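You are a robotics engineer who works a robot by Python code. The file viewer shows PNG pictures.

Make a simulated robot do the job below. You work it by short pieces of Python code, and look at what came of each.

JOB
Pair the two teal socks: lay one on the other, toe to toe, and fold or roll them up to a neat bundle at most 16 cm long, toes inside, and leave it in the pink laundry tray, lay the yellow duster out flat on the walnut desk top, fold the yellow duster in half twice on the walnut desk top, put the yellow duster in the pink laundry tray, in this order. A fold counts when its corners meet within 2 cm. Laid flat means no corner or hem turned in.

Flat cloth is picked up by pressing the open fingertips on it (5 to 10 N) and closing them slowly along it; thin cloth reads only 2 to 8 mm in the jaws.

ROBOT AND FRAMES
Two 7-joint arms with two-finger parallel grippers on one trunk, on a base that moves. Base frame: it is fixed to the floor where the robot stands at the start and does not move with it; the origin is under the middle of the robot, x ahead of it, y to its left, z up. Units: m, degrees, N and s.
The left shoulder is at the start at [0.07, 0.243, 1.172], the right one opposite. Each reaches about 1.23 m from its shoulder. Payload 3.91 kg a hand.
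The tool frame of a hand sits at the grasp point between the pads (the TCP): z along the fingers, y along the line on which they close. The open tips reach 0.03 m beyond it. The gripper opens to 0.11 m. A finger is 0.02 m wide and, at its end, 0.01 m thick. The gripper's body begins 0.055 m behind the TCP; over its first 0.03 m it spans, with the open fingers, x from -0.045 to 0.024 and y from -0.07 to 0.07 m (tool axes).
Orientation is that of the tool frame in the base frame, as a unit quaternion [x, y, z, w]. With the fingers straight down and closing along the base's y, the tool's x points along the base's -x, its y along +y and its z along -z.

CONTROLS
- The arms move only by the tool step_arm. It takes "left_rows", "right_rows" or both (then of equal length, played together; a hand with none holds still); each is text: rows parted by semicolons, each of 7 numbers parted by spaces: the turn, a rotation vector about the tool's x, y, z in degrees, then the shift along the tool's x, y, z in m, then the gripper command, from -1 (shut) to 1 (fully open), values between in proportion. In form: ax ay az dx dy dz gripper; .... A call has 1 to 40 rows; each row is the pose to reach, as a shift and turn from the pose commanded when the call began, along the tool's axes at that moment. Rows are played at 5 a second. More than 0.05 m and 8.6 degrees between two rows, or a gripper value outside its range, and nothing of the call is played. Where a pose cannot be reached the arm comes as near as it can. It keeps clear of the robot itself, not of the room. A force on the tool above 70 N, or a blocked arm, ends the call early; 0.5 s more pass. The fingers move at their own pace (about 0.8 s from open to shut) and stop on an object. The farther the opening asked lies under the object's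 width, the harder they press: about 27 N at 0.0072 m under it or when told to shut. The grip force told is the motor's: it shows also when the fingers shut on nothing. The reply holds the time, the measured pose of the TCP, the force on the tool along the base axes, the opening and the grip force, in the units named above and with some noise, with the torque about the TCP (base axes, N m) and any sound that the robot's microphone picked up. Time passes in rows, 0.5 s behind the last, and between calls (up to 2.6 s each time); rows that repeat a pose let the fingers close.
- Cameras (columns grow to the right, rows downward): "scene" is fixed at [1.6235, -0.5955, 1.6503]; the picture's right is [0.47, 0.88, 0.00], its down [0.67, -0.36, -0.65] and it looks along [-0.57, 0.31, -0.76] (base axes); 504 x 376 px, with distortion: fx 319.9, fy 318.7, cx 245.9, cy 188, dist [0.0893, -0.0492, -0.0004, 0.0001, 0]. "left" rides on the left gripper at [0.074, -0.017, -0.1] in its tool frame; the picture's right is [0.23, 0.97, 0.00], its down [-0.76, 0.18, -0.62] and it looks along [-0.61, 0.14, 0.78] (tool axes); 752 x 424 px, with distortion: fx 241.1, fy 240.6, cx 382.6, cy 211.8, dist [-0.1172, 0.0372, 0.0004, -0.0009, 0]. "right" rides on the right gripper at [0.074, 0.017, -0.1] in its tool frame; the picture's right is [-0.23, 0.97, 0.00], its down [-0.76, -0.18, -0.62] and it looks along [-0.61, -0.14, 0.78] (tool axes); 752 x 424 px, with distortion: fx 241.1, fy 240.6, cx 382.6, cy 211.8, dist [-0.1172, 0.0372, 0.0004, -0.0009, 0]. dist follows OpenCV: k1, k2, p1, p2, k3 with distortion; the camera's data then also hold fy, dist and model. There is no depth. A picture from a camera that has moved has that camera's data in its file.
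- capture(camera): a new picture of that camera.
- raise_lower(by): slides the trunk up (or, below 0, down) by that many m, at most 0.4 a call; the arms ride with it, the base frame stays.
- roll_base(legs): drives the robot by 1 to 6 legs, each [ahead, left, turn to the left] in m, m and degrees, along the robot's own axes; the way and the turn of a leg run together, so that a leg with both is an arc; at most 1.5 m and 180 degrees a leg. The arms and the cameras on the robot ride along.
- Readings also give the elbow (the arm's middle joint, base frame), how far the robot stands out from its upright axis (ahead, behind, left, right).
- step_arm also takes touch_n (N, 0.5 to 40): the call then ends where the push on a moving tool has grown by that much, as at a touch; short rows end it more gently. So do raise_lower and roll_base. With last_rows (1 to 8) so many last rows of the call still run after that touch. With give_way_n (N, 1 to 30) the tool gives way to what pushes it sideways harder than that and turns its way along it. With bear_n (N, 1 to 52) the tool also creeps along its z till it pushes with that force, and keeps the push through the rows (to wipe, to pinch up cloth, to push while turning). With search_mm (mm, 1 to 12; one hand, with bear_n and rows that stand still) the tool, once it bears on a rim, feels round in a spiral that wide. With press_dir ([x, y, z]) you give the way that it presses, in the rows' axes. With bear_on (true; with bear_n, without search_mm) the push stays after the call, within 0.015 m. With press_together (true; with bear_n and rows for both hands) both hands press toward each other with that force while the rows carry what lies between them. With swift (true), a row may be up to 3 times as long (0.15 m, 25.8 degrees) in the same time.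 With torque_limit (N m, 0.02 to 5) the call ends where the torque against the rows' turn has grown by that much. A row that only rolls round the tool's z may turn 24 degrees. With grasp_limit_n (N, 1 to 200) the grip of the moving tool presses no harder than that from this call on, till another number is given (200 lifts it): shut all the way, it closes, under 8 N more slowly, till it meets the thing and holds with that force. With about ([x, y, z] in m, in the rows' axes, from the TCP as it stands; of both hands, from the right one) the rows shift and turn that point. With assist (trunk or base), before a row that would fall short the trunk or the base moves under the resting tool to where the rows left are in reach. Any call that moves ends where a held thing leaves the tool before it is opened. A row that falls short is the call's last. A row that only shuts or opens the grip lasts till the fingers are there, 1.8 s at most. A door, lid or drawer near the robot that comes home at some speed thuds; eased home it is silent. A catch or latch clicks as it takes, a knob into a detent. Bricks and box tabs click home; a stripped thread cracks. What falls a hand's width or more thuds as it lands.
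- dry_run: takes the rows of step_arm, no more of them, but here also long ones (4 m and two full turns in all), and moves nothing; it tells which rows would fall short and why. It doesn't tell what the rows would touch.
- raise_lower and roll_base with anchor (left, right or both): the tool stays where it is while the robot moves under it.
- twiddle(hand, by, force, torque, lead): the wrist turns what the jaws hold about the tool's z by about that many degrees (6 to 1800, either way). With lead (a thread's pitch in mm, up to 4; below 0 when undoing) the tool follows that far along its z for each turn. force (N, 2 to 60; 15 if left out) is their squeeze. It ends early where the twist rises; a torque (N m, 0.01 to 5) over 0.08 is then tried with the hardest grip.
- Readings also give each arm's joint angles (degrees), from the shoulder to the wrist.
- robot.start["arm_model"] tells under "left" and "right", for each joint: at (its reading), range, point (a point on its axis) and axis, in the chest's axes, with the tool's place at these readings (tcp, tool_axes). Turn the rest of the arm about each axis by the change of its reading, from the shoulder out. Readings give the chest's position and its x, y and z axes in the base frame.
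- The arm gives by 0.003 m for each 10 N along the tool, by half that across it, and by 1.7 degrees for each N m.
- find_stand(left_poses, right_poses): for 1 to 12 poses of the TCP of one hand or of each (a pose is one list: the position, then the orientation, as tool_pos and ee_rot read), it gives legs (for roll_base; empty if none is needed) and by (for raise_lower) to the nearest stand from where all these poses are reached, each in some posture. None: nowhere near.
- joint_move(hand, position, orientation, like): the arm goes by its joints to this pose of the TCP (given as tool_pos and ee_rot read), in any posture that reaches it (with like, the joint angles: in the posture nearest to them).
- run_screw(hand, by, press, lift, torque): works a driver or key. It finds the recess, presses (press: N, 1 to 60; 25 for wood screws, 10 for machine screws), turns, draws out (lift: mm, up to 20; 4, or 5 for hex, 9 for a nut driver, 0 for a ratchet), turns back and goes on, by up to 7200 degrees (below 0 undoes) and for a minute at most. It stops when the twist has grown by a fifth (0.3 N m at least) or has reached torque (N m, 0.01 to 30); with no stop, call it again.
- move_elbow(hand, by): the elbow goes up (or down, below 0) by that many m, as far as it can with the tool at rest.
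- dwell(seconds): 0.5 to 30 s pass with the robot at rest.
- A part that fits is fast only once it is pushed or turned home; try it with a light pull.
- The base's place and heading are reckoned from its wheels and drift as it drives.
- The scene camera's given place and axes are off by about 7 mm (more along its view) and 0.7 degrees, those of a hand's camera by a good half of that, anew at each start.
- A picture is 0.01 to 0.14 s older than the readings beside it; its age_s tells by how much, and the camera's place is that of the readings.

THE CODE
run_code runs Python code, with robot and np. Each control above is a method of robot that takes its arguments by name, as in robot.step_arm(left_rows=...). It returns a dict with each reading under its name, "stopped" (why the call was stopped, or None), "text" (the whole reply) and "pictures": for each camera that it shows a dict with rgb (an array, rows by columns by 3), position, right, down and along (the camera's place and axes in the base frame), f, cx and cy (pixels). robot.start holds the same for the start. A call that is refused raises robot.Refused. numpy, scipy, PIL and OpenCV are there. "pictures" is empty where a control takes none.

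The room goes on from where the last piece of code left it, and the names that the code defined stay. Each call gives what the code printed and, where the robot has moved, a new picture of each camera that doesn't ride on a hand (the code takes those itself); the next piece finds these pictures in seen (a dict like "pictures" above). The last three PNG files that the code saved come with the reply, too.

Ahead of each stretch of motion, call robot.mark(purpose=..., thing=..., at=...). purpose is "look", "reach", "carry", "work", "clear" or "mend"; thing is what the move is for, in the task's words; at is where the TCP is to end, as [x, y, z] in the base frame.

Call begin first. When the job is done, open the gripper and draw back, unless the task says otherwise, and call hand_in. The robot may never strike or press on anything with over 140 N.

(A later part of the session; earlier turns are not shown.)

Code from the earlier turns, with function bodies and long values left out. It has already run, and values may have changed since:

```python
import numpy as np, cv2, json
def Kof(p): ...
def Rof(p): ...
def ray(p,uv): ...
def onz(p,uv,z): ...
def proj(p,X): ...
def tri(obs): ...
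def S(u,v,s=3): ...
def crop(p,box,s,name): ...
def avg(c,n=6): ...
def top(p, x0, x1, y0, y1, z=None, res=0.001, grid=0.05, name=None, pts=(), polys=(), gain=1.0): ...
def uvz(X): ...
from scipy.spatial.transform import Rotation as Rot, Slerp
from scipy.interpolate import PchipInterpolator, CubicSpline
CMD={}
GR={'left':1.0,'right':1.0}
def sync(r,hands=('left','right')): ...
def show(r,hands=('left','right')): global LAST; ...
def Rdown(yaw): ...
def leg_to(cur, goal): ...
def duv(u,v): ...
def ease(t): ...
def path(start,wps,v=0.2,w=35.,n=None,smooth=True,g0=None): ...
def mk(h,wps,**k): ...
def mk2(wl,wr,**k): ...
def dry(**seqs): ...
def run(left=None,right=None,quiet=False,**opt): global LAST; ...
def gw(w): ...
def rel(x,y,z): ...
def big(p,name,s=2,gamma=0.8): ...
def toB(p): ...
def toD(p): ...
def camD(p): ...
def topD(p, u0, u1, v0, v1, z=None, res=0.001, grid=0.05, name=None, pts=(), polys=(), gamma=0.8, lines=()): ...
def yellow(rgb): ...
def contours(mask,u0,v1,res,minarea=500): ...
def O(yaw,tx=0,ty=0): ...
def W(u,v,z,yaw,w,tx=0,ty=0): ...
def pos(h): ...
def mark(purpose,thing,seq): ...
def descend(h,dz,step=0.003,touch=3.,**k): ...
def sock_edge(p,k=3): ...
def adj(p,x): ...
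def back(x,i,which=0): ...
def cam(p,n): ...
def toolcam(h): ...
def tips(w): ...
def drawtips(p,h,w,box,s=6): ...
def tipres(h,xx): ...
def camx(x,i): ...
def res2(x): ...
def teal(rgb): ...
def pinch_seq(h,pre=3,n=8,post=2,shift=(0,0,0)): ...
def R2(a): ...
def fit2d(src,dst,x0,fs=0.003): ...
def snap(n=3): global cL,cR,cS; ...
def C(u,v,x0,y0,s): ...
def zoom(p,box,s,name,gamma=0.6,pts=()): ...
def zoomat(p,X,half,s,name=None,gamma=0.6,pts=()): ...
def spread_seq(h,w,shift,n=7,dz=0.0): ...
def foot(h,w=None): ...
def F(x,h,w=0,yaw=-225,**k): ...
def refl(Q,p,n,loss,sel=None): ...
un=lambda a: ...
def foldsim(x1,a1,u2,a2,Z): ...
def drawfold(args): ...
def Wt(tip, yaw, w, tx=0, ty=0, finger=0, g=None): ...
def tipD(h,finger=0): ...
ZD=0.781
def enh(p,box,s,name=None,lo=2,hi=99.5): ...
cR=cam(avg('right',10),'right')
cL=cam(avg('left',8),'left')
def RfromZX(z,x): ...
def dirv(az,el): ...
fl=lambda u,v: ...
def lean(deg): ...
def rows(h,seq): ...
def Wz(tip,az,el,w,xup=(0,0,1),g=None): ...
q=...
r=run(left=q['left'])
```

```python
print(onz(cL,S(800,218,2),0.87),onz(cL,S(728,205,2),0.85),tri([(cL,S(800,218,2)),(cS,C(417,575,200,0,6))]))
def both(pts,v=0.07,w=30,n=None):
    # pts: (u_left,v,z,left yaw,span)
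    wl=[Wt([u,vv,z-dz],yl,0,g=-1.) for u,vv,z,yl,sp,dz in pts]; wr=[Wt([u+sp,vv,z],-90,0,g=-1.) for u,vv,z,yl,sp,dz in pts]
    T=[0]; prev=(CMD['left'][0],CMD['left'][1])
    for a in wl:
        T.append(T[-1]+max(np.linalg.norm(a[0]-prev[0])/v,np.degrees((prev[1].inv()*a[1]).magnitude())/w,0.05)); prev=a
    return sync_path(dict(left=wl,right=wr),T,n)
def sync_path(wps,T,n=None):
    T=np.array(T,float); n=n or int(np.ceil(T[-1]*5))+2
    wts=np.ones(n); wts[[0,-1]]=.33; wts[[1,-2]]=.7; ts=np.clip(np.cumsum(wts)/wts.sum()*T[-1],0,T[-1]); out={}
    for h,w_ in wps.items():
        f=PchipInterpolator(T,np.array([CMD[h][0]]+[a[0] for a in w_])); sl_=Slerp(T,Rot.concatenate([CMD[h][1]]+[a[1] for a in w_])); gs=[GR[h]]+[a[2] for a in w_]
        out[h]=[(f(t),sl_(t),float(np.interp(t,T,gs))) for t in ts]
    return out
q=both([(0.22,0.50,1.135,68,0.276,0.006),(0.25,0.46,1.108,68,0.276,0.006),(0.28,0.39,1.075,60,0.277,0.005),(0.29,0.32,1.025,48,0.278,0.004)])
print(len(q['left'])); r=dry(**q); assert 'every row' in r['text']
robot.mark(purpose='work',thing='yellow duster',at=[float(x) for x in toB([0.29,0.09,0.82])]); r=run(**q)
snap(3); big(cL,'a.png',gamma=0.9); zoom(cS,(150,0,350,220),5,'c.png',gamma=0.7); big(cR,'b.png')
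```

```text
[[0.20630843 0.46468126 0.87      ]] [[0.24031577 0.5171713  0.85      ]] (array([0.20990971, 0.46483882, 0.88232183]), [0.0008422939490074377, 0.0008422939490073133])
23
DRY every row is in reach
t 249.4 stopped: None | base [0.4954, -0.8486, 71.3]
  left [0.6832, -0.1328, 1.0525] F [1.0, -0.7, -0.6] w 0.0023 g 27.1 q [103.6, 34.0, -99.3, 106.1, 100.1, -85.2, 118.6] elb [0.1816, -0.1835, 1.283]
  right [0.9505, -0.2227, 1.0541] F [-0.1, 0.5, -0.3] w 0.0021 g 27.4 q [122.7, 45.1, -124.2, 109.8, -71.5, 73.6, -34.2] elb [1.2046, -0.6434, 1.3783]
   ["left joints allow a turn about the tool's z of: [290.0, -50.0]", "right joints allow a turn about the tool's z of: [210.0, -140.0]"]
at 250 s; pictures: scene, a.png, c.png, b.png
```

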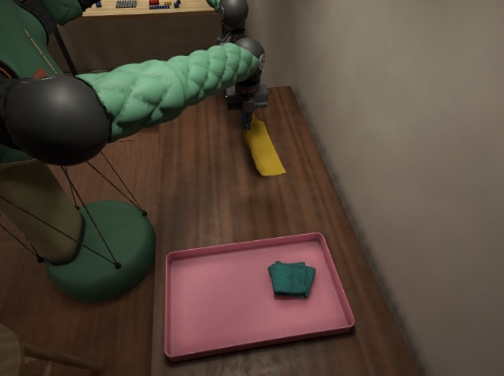

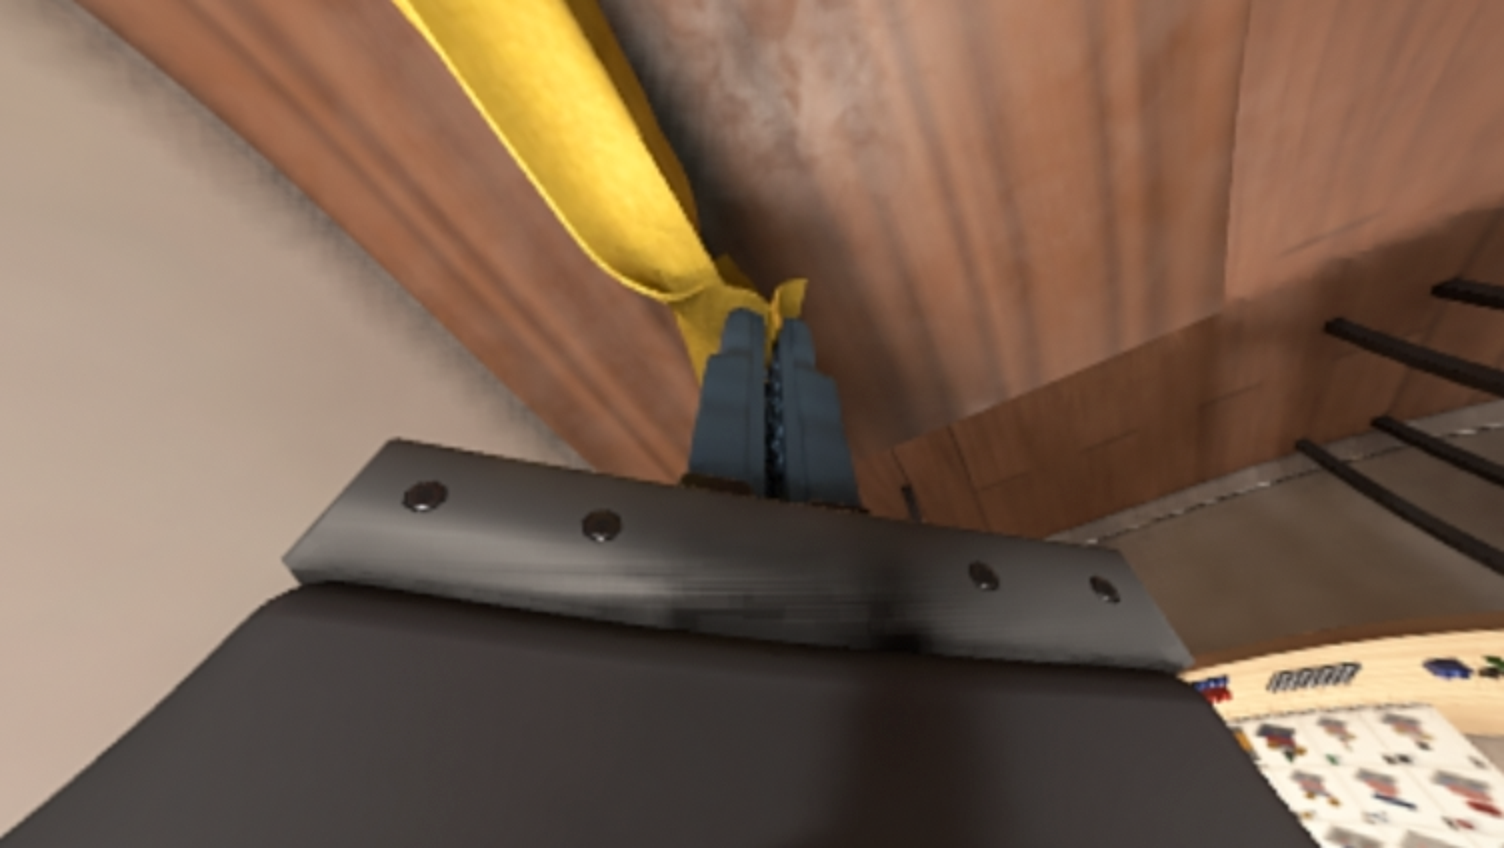

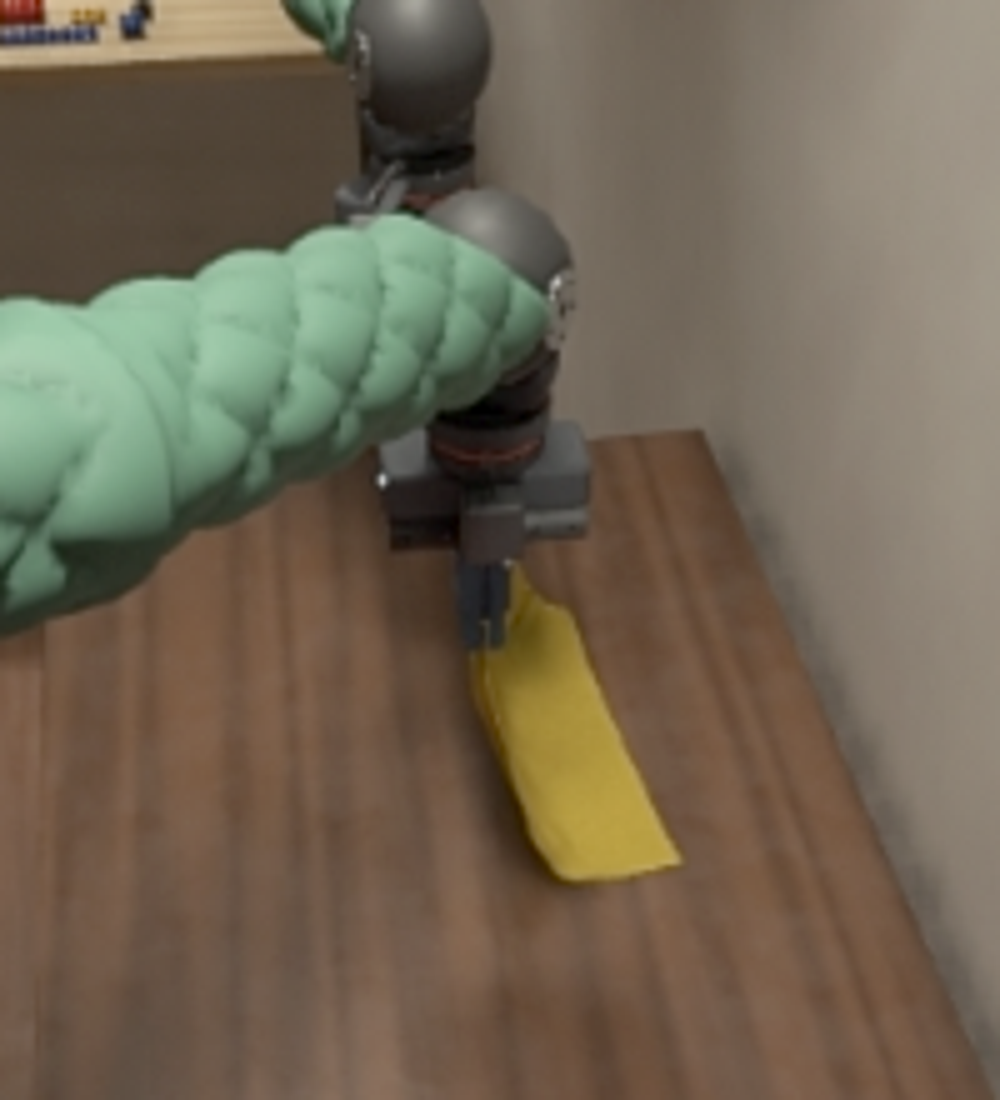

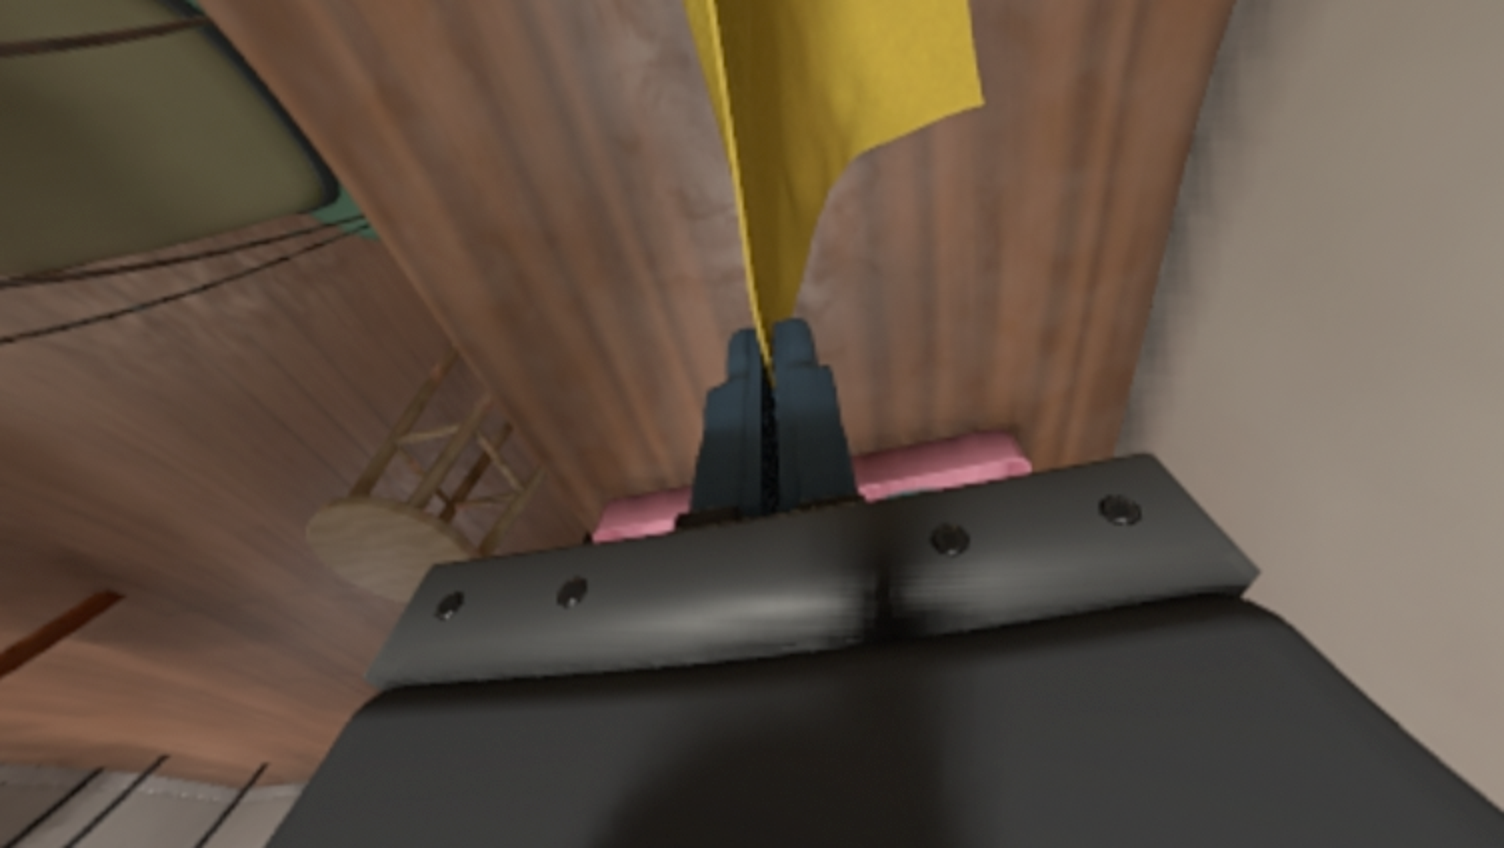

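```python
snap(6); topD(cS,0.1,0.65,0.25,0.55,res=0.0005,z=ZD+0.002,name='a.png',gamma=0.9); zoom(cL,(320,90,430,200),8,'b.png',gamma=0.7);
```

```text
at 250 s; pictures: a.png, b.png
```

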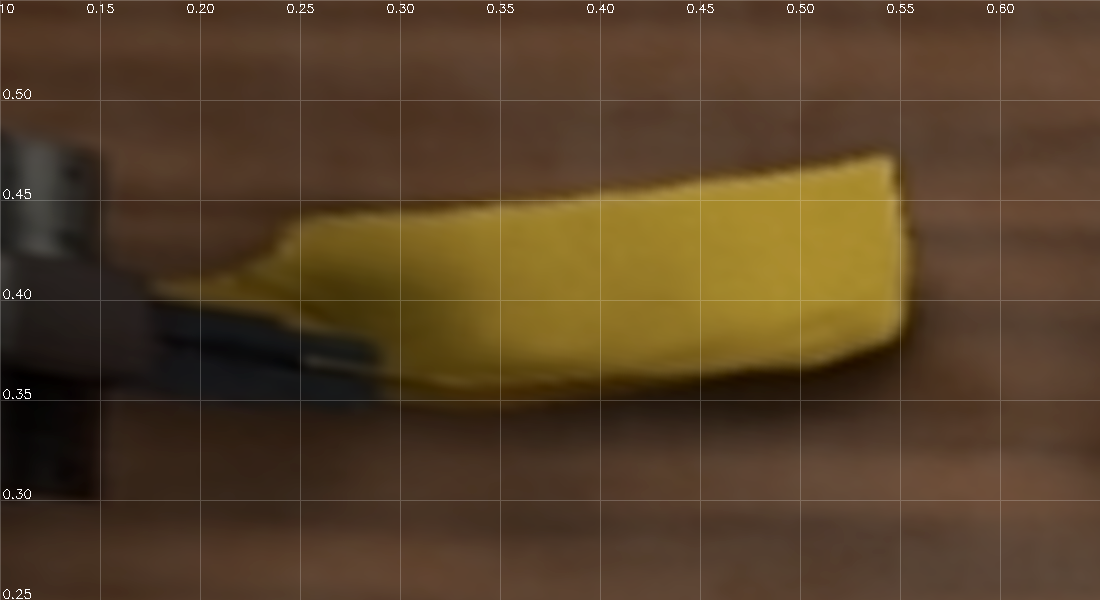

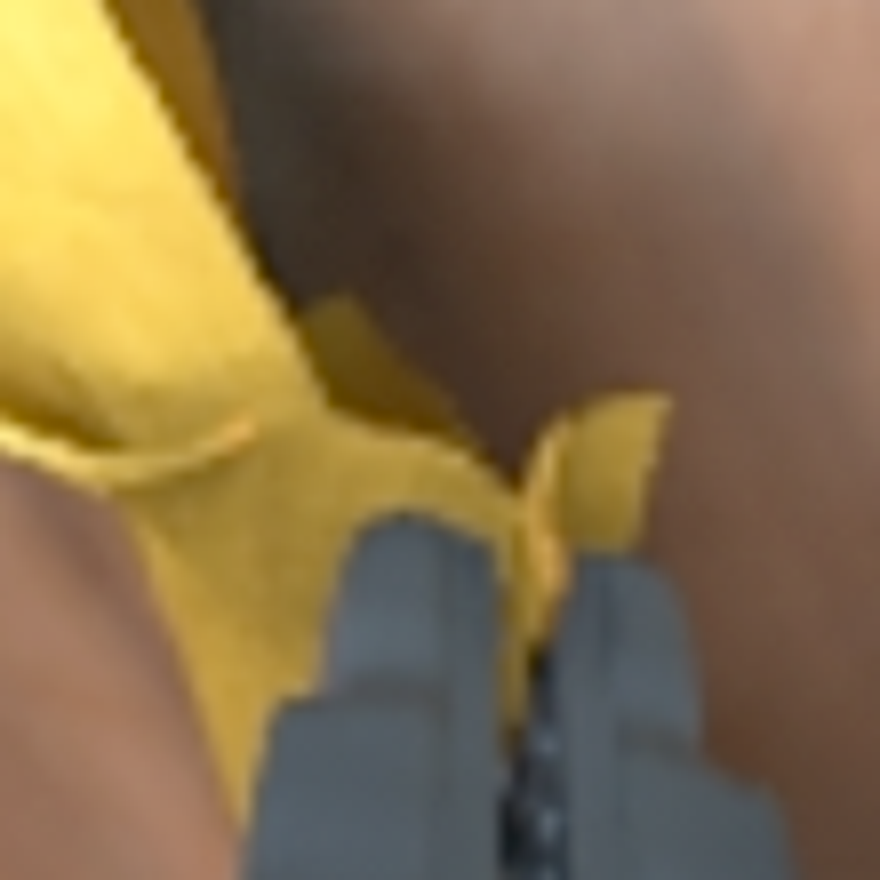

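```python
snap(3)
big(cL,'L.png',2)
big(cR,'R.png',2)
big(cS,'S.png',2)
print(tipD('left'),tipD('right'))
```

```text
[0.28780803 0.31874692 1.0225006 ] [0.569625   0.32166559 1.02410078]
at 250 s; pictures: L.png, R.png, S.png
```

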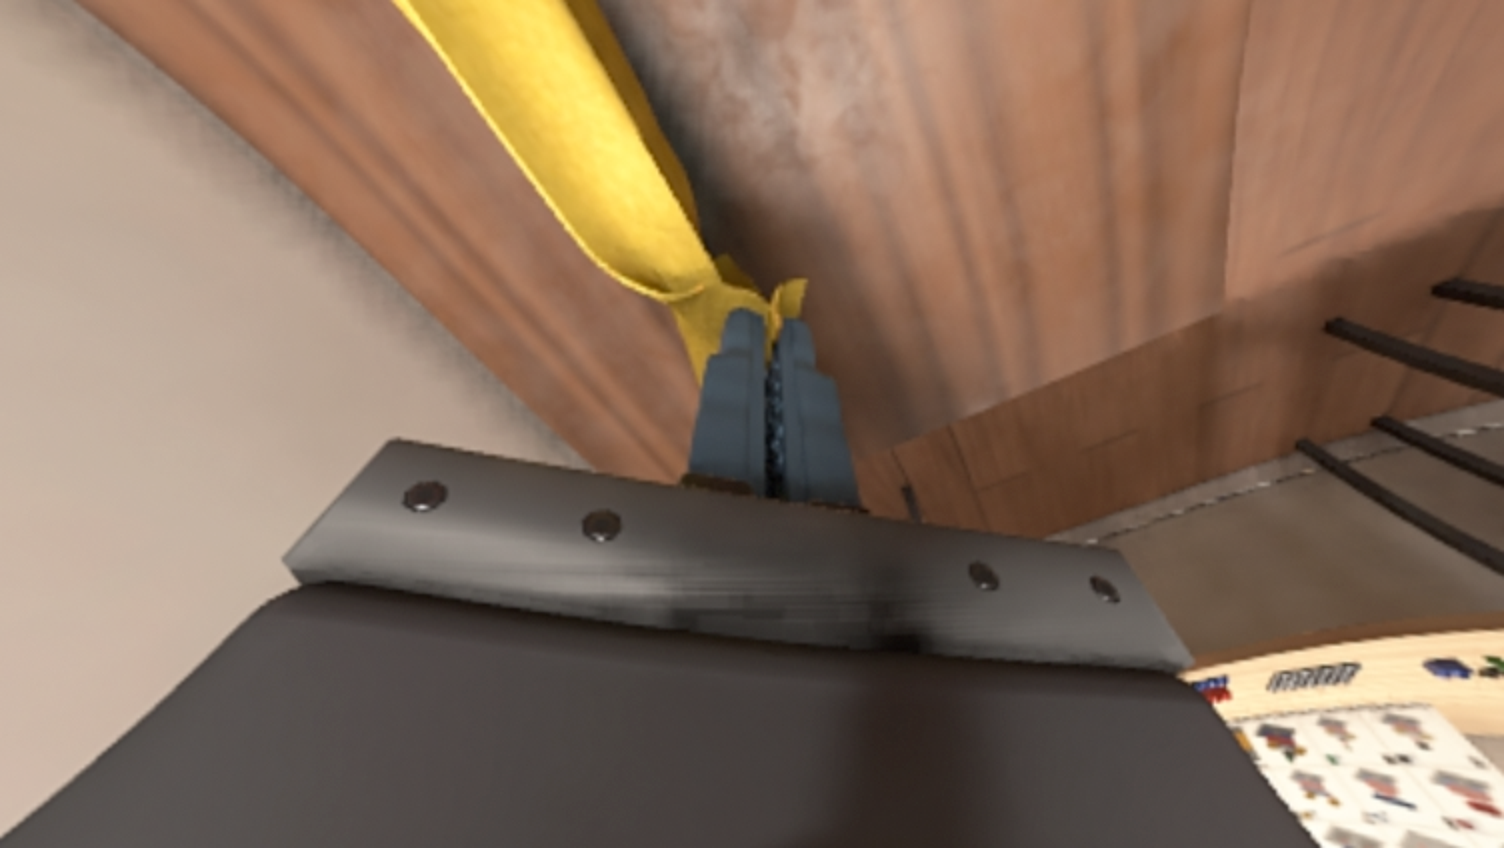

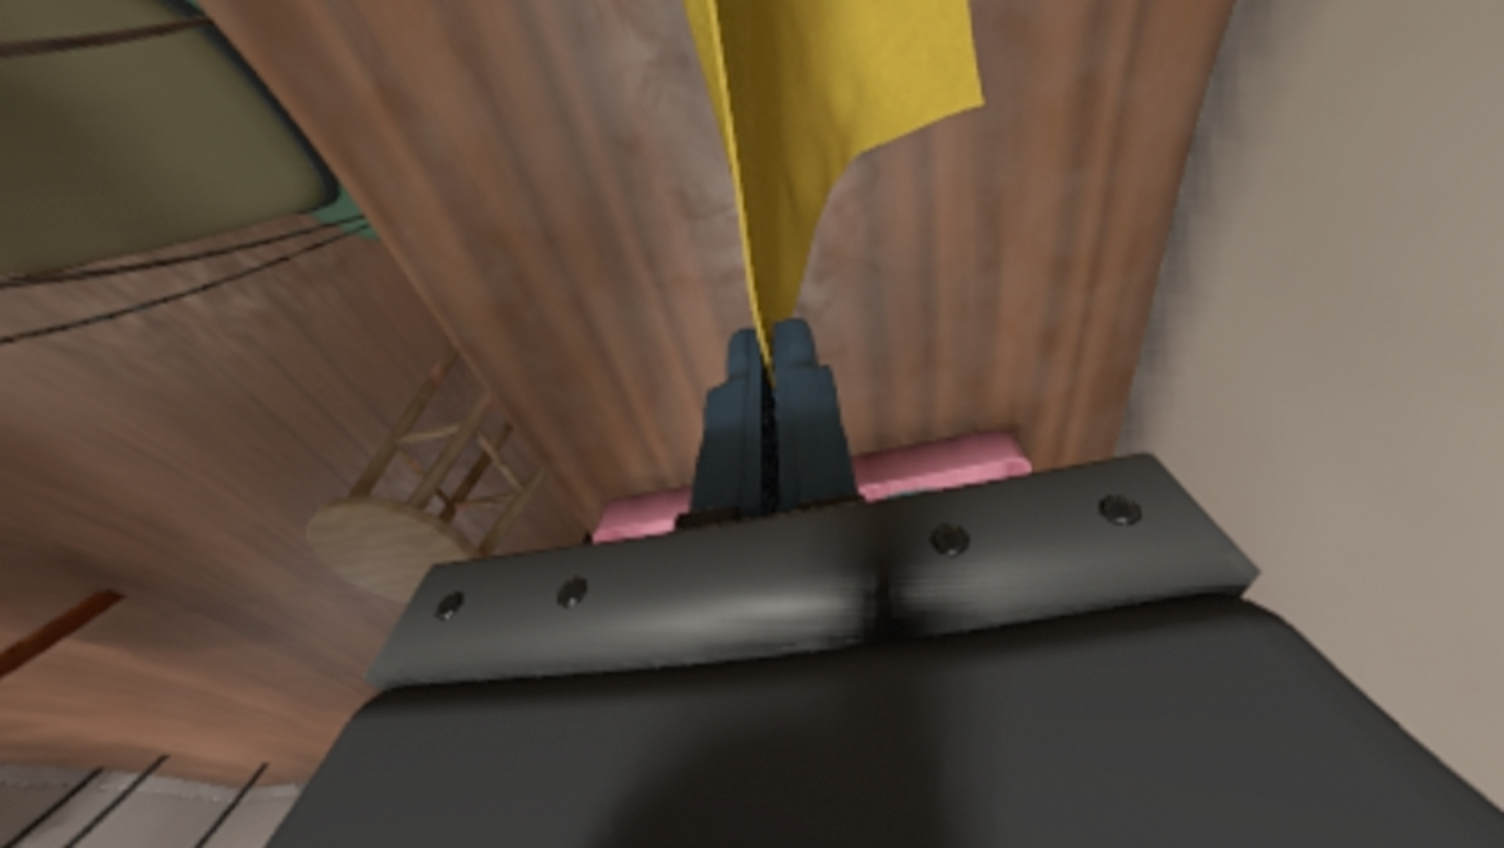

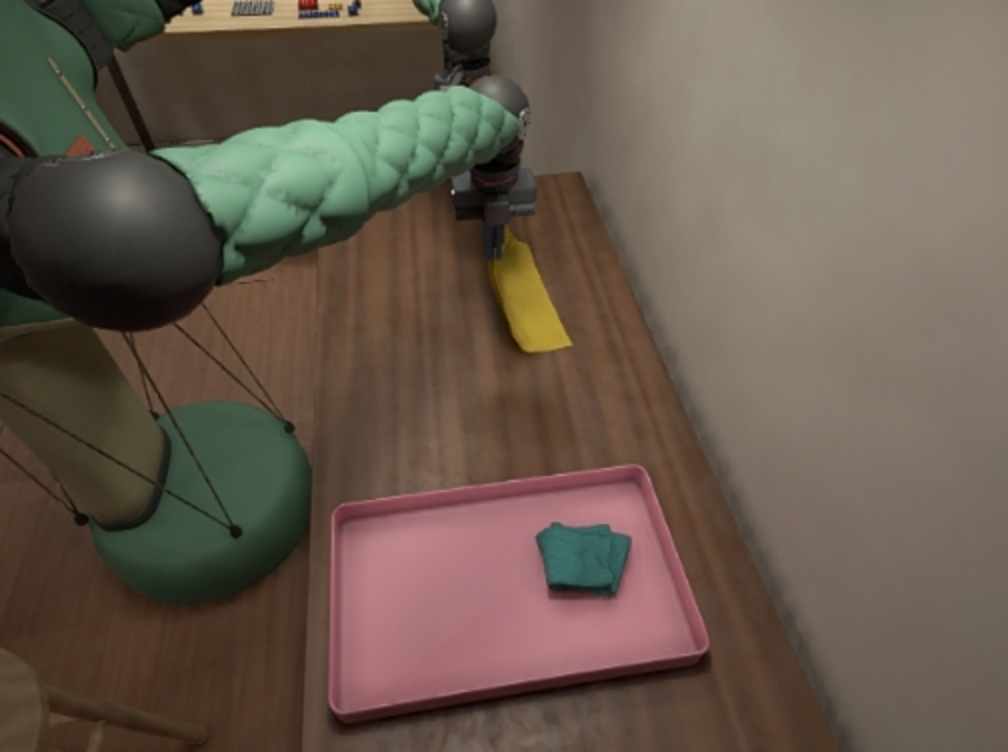

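```python
snap(6)
zoom(cL,(310,90,440,220),7,'L.png',0.7)
zoom(cS,(220,90,310,190),9,'S.png',0.7)
topD(cL,0.1,0.6,0.2,0.6,res=0.0006,name='T.png')
print(cL['position'])
```

```text
[0.35113661 0.28359129 1.15300232]
at 250 s; pictures: L.png, S.png, T.png
```

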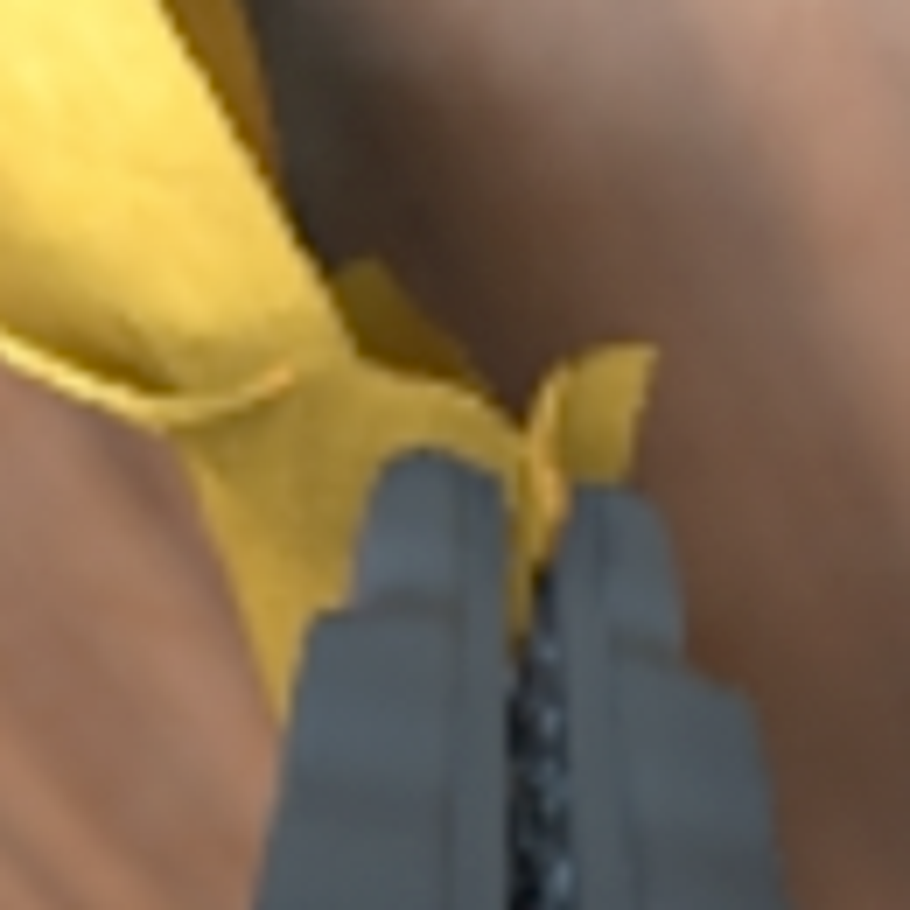

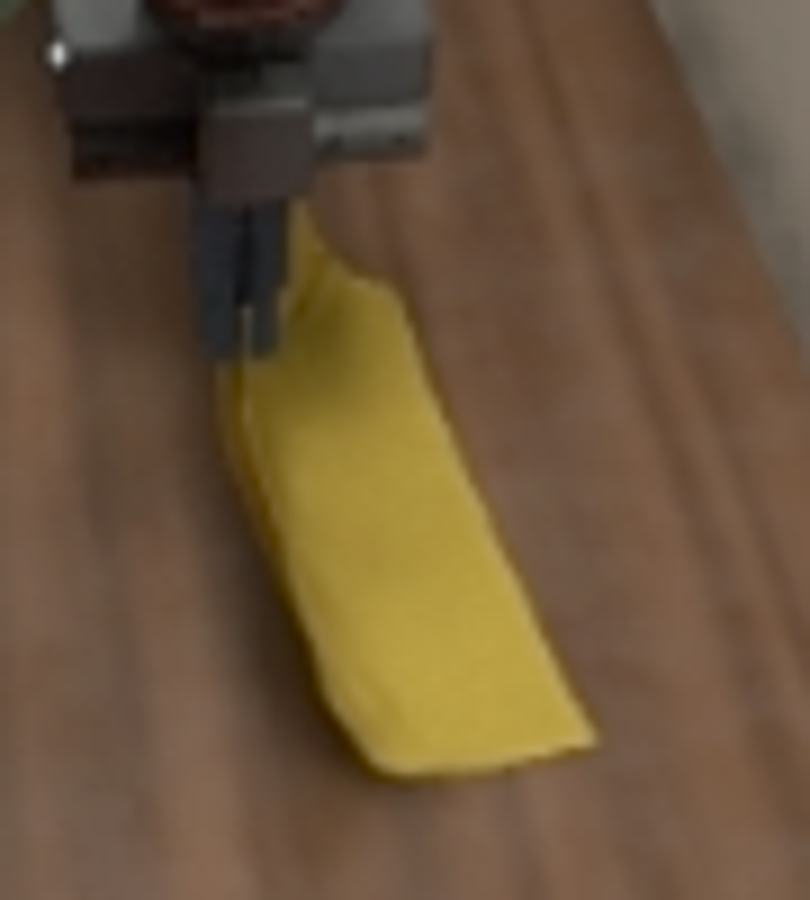

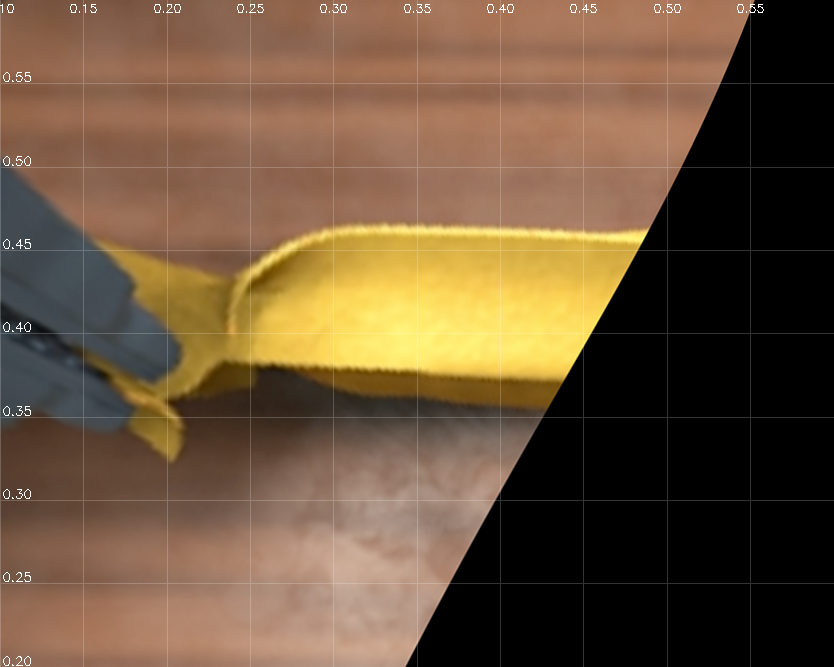

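```python
q=both([(0.385,0.245,1.02,50,0.279,0.004)],v=0.07)
dry(**q)
robot.mark(purpose='carry',thing='yellow duster',at=list(q['right'][-1][0]))
r=run(**q)
```

```text
DRY every row is in reach
t 252.2 stopped: None | base [0.4953, -0.8486, 71.3]
  left [0.7497, -0.2353, 1.0471] F [0.4, 0.2, 0.0] w 0.0023 g 27.2 q [103.6, 26.5, -98.2, 111.4, 100.3, -83.8, 133.0] elb [0.2481, -0.1737, 1.2909]
  right [1.0161, -0.3249, 1.0489] F [-1.6, 0.9, -0.4] w 0.0021 g 27.1 q [123.8, 59.8, -123.1, 119.4, -77.3, 79.3, -35.8] elb [1.2598, -0.7594, 1.3297]
   ["left joints allow a turn about the tool's z of: [300.0, -40.0]", "right joints allow a turn about the tool's z of: [210.0, -130.0]"]
at 252 s; pictures: scene
```

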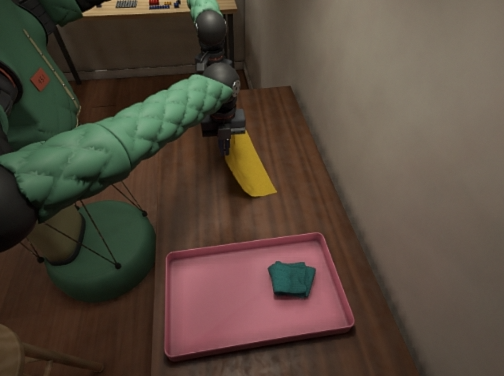

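```python
snap(6)
zoom(cL,(250,0,470,220),4,'L.png',0.7)
zoom(cS,(190,100,300,220),8,'S.png',0.7)
topD(cS,0.15,0.8,0.1,0.6,res=0.0008,name='T.png')
```

```text
at 253 s; pictures: L.png, S.png, T.png
```

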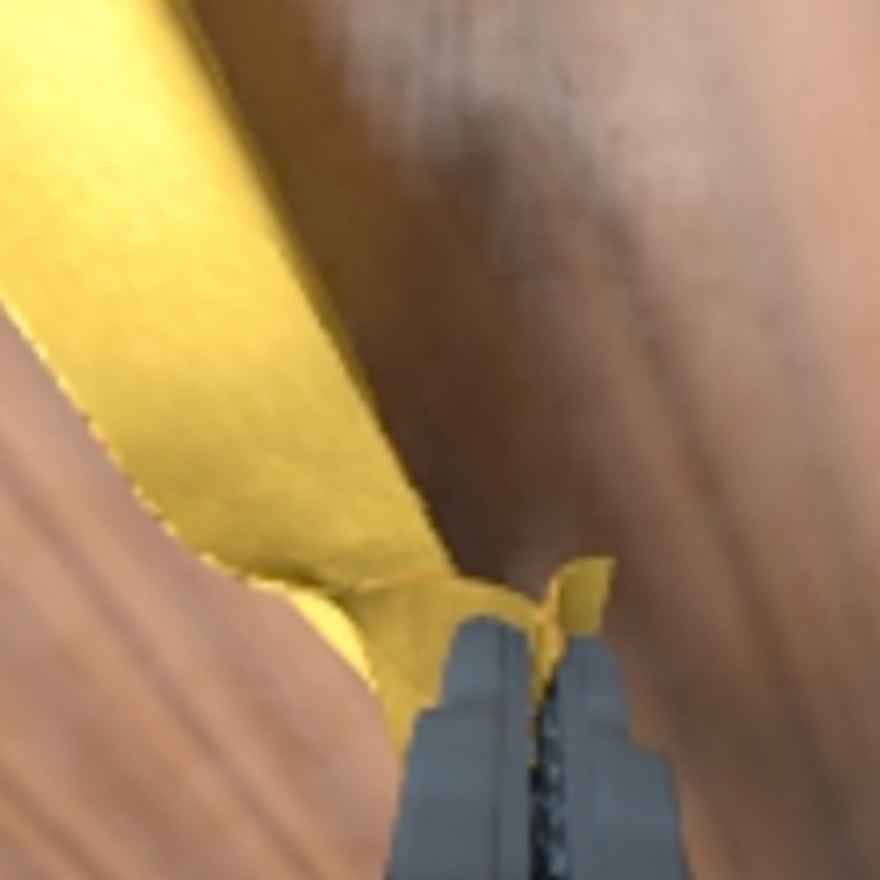

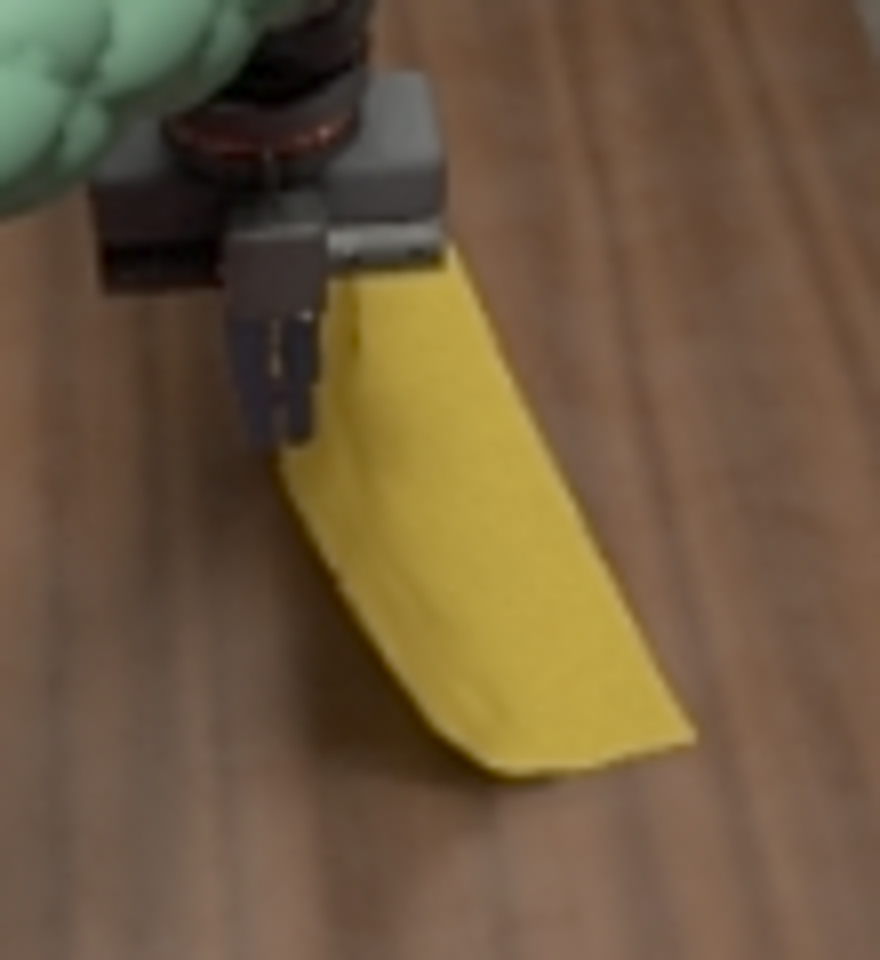

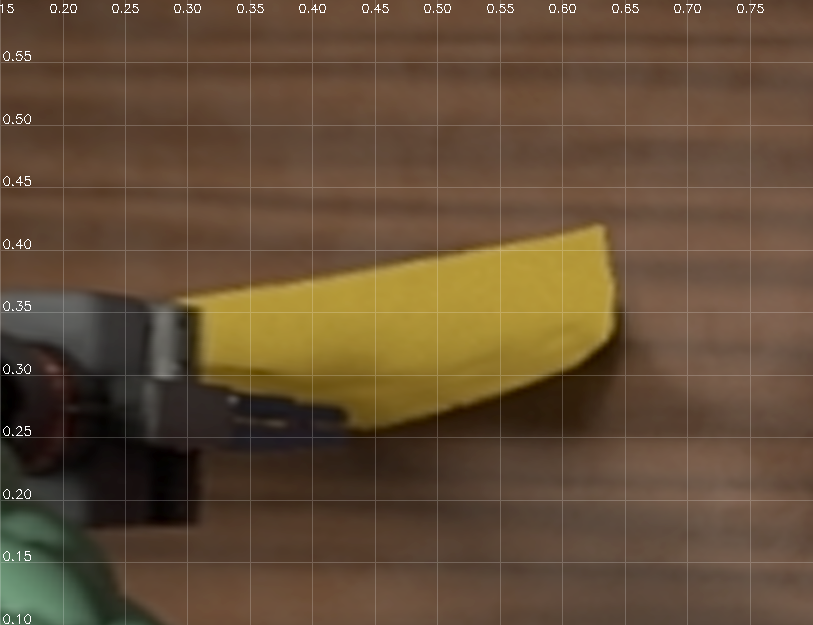

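```python
topD(cL,0.15,0.8,0.1,0.6,res=0.0008,name='L.png')
topD(cR,0.15,0.8,0.1,0.6,res=0.0008,name='R.png')
big(cL,'S.png',2)
print(tipD('left'),tipD('right'),cL['position'],cR['position'])
```

```text
[0.38417939 0.24385532 1.0171003 ] [0.6651522  0.24668056 1.01890078] [0.45025777 0.20947355 1.14740844] [0.59267902 0.26349711 1.14974024]
at 253 s; pictures: L.png, R.png, S.png
```

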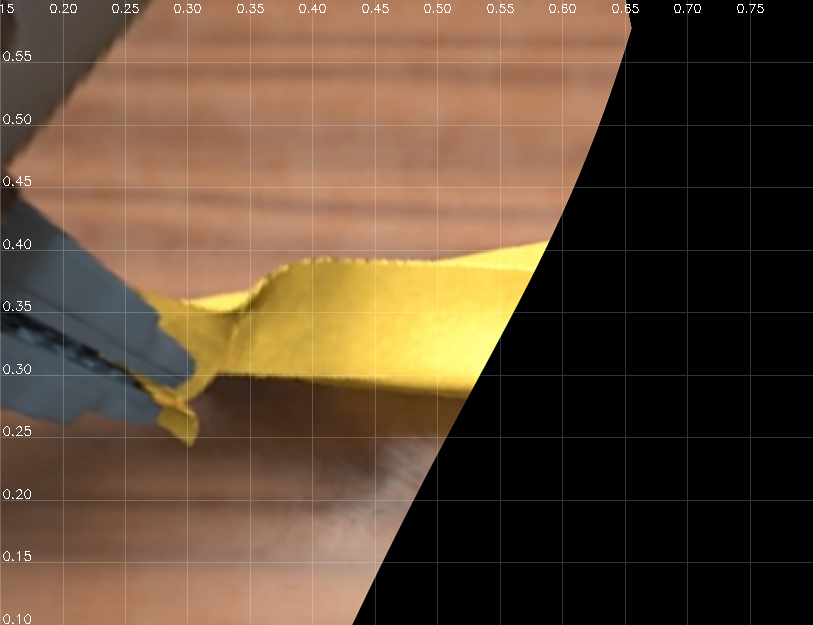

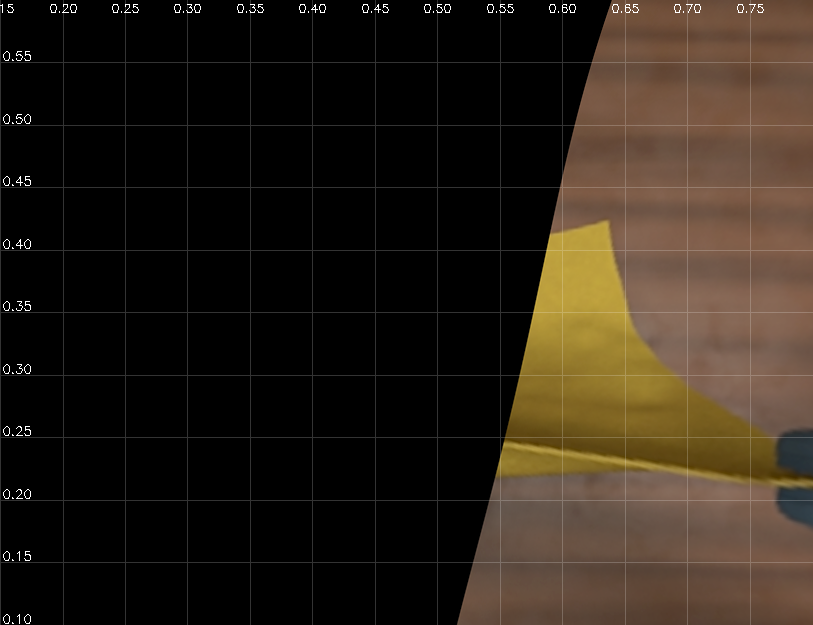

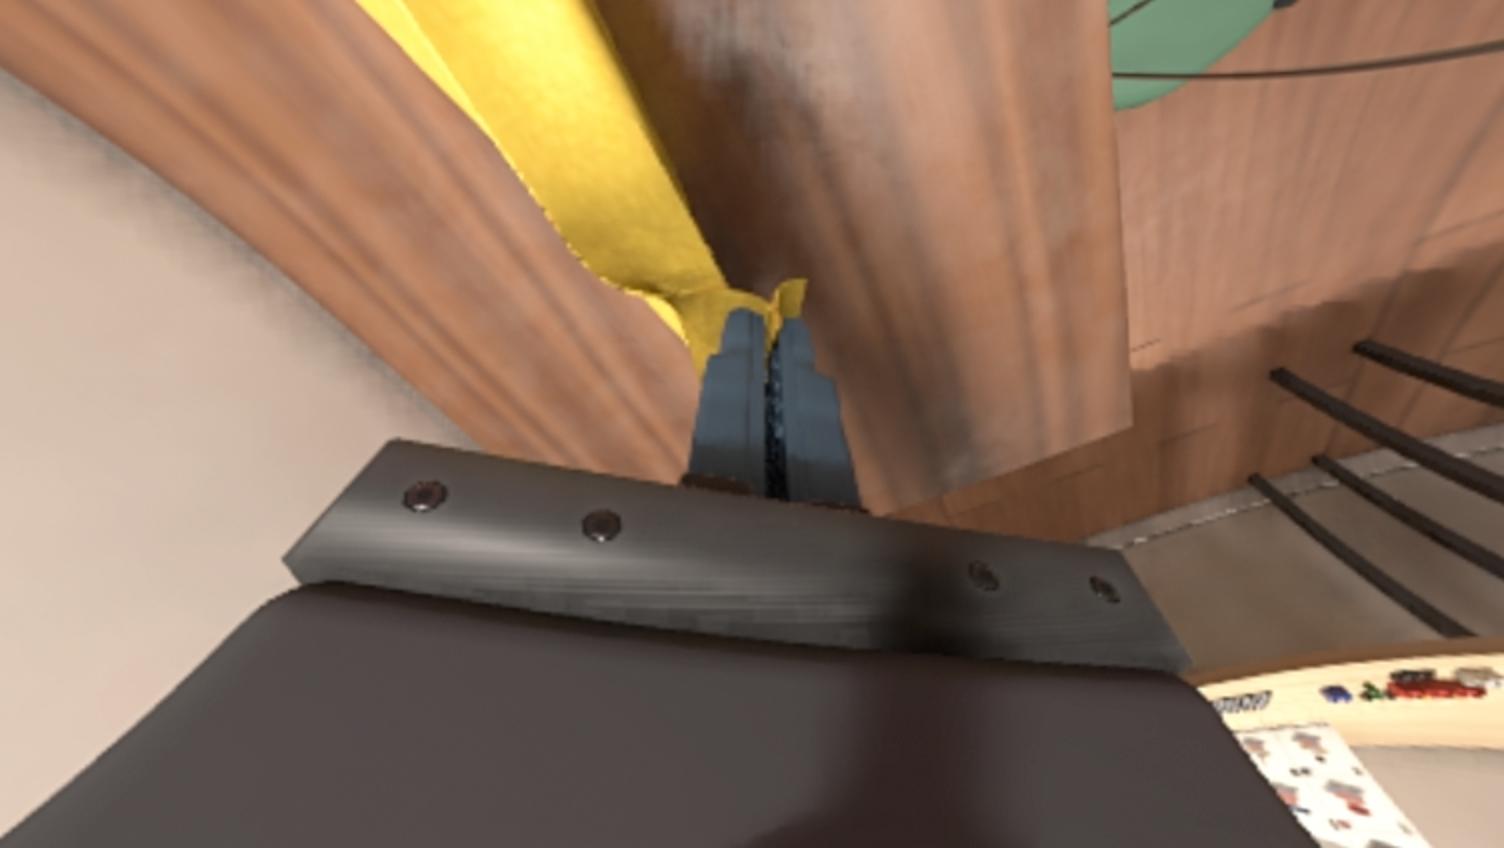

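```python
wl=[Wt([0.400,0.122,0.878],38,0,g=-1.)]; wr=[Wt([0.676,0.149,0.884],-84,0,g=-1.)]
q=sync_path(dict(left=wl,right=wr),[0,2.4])
dry(**q)
robot.mark(purpose='carry',thing='yellow duster',at=list(q['right'][-1][0]))
r=run(**q)
```

```text
DRY every row is in reach
t 257.0 stopped: None | base [0.4954, -0.8486, 71.3]
  left [0.7216, -0.3575, 0.9091] F [0.2, 0.5, -0.3] w 0.0023 g 27.2 q [96.8, 24.3, -105.2, 124.9, 87.5, -76.3, 137.8] elb [0.2752, -0.1611, 1.2229]
  right [0.9953, -0.4228, 0.9133] F [-1.1, 0.2, -0.4] w 0.0021 g 26.9 q [110.8, 69.0, -122.3, 131.4, -93.0, 75.1, -35.1] elb [1.2838, -0.8153, 1.2337]
   ["left joints allow a turn about the tool's z of: [300.0, -30.0]", "right joints allow a turn about the tool's z of: [200.0, -130.0]"]
at 257 s; pictures: scene
```

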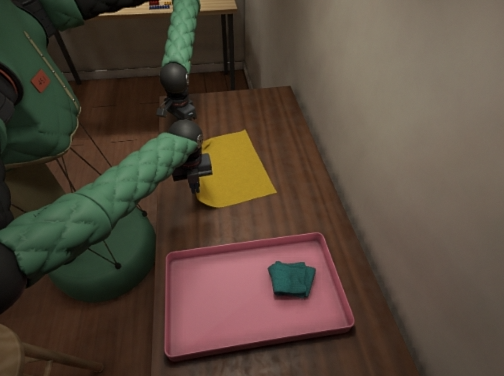

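```python
snap(4)
big(cL,'L.png',2)
big(cR,'R.png',2)
zoom(cS,(150,90,300,220),6,'S.png',0.7)
```

```text
at 257 s; pictures: L.png, R.png, S.png
```

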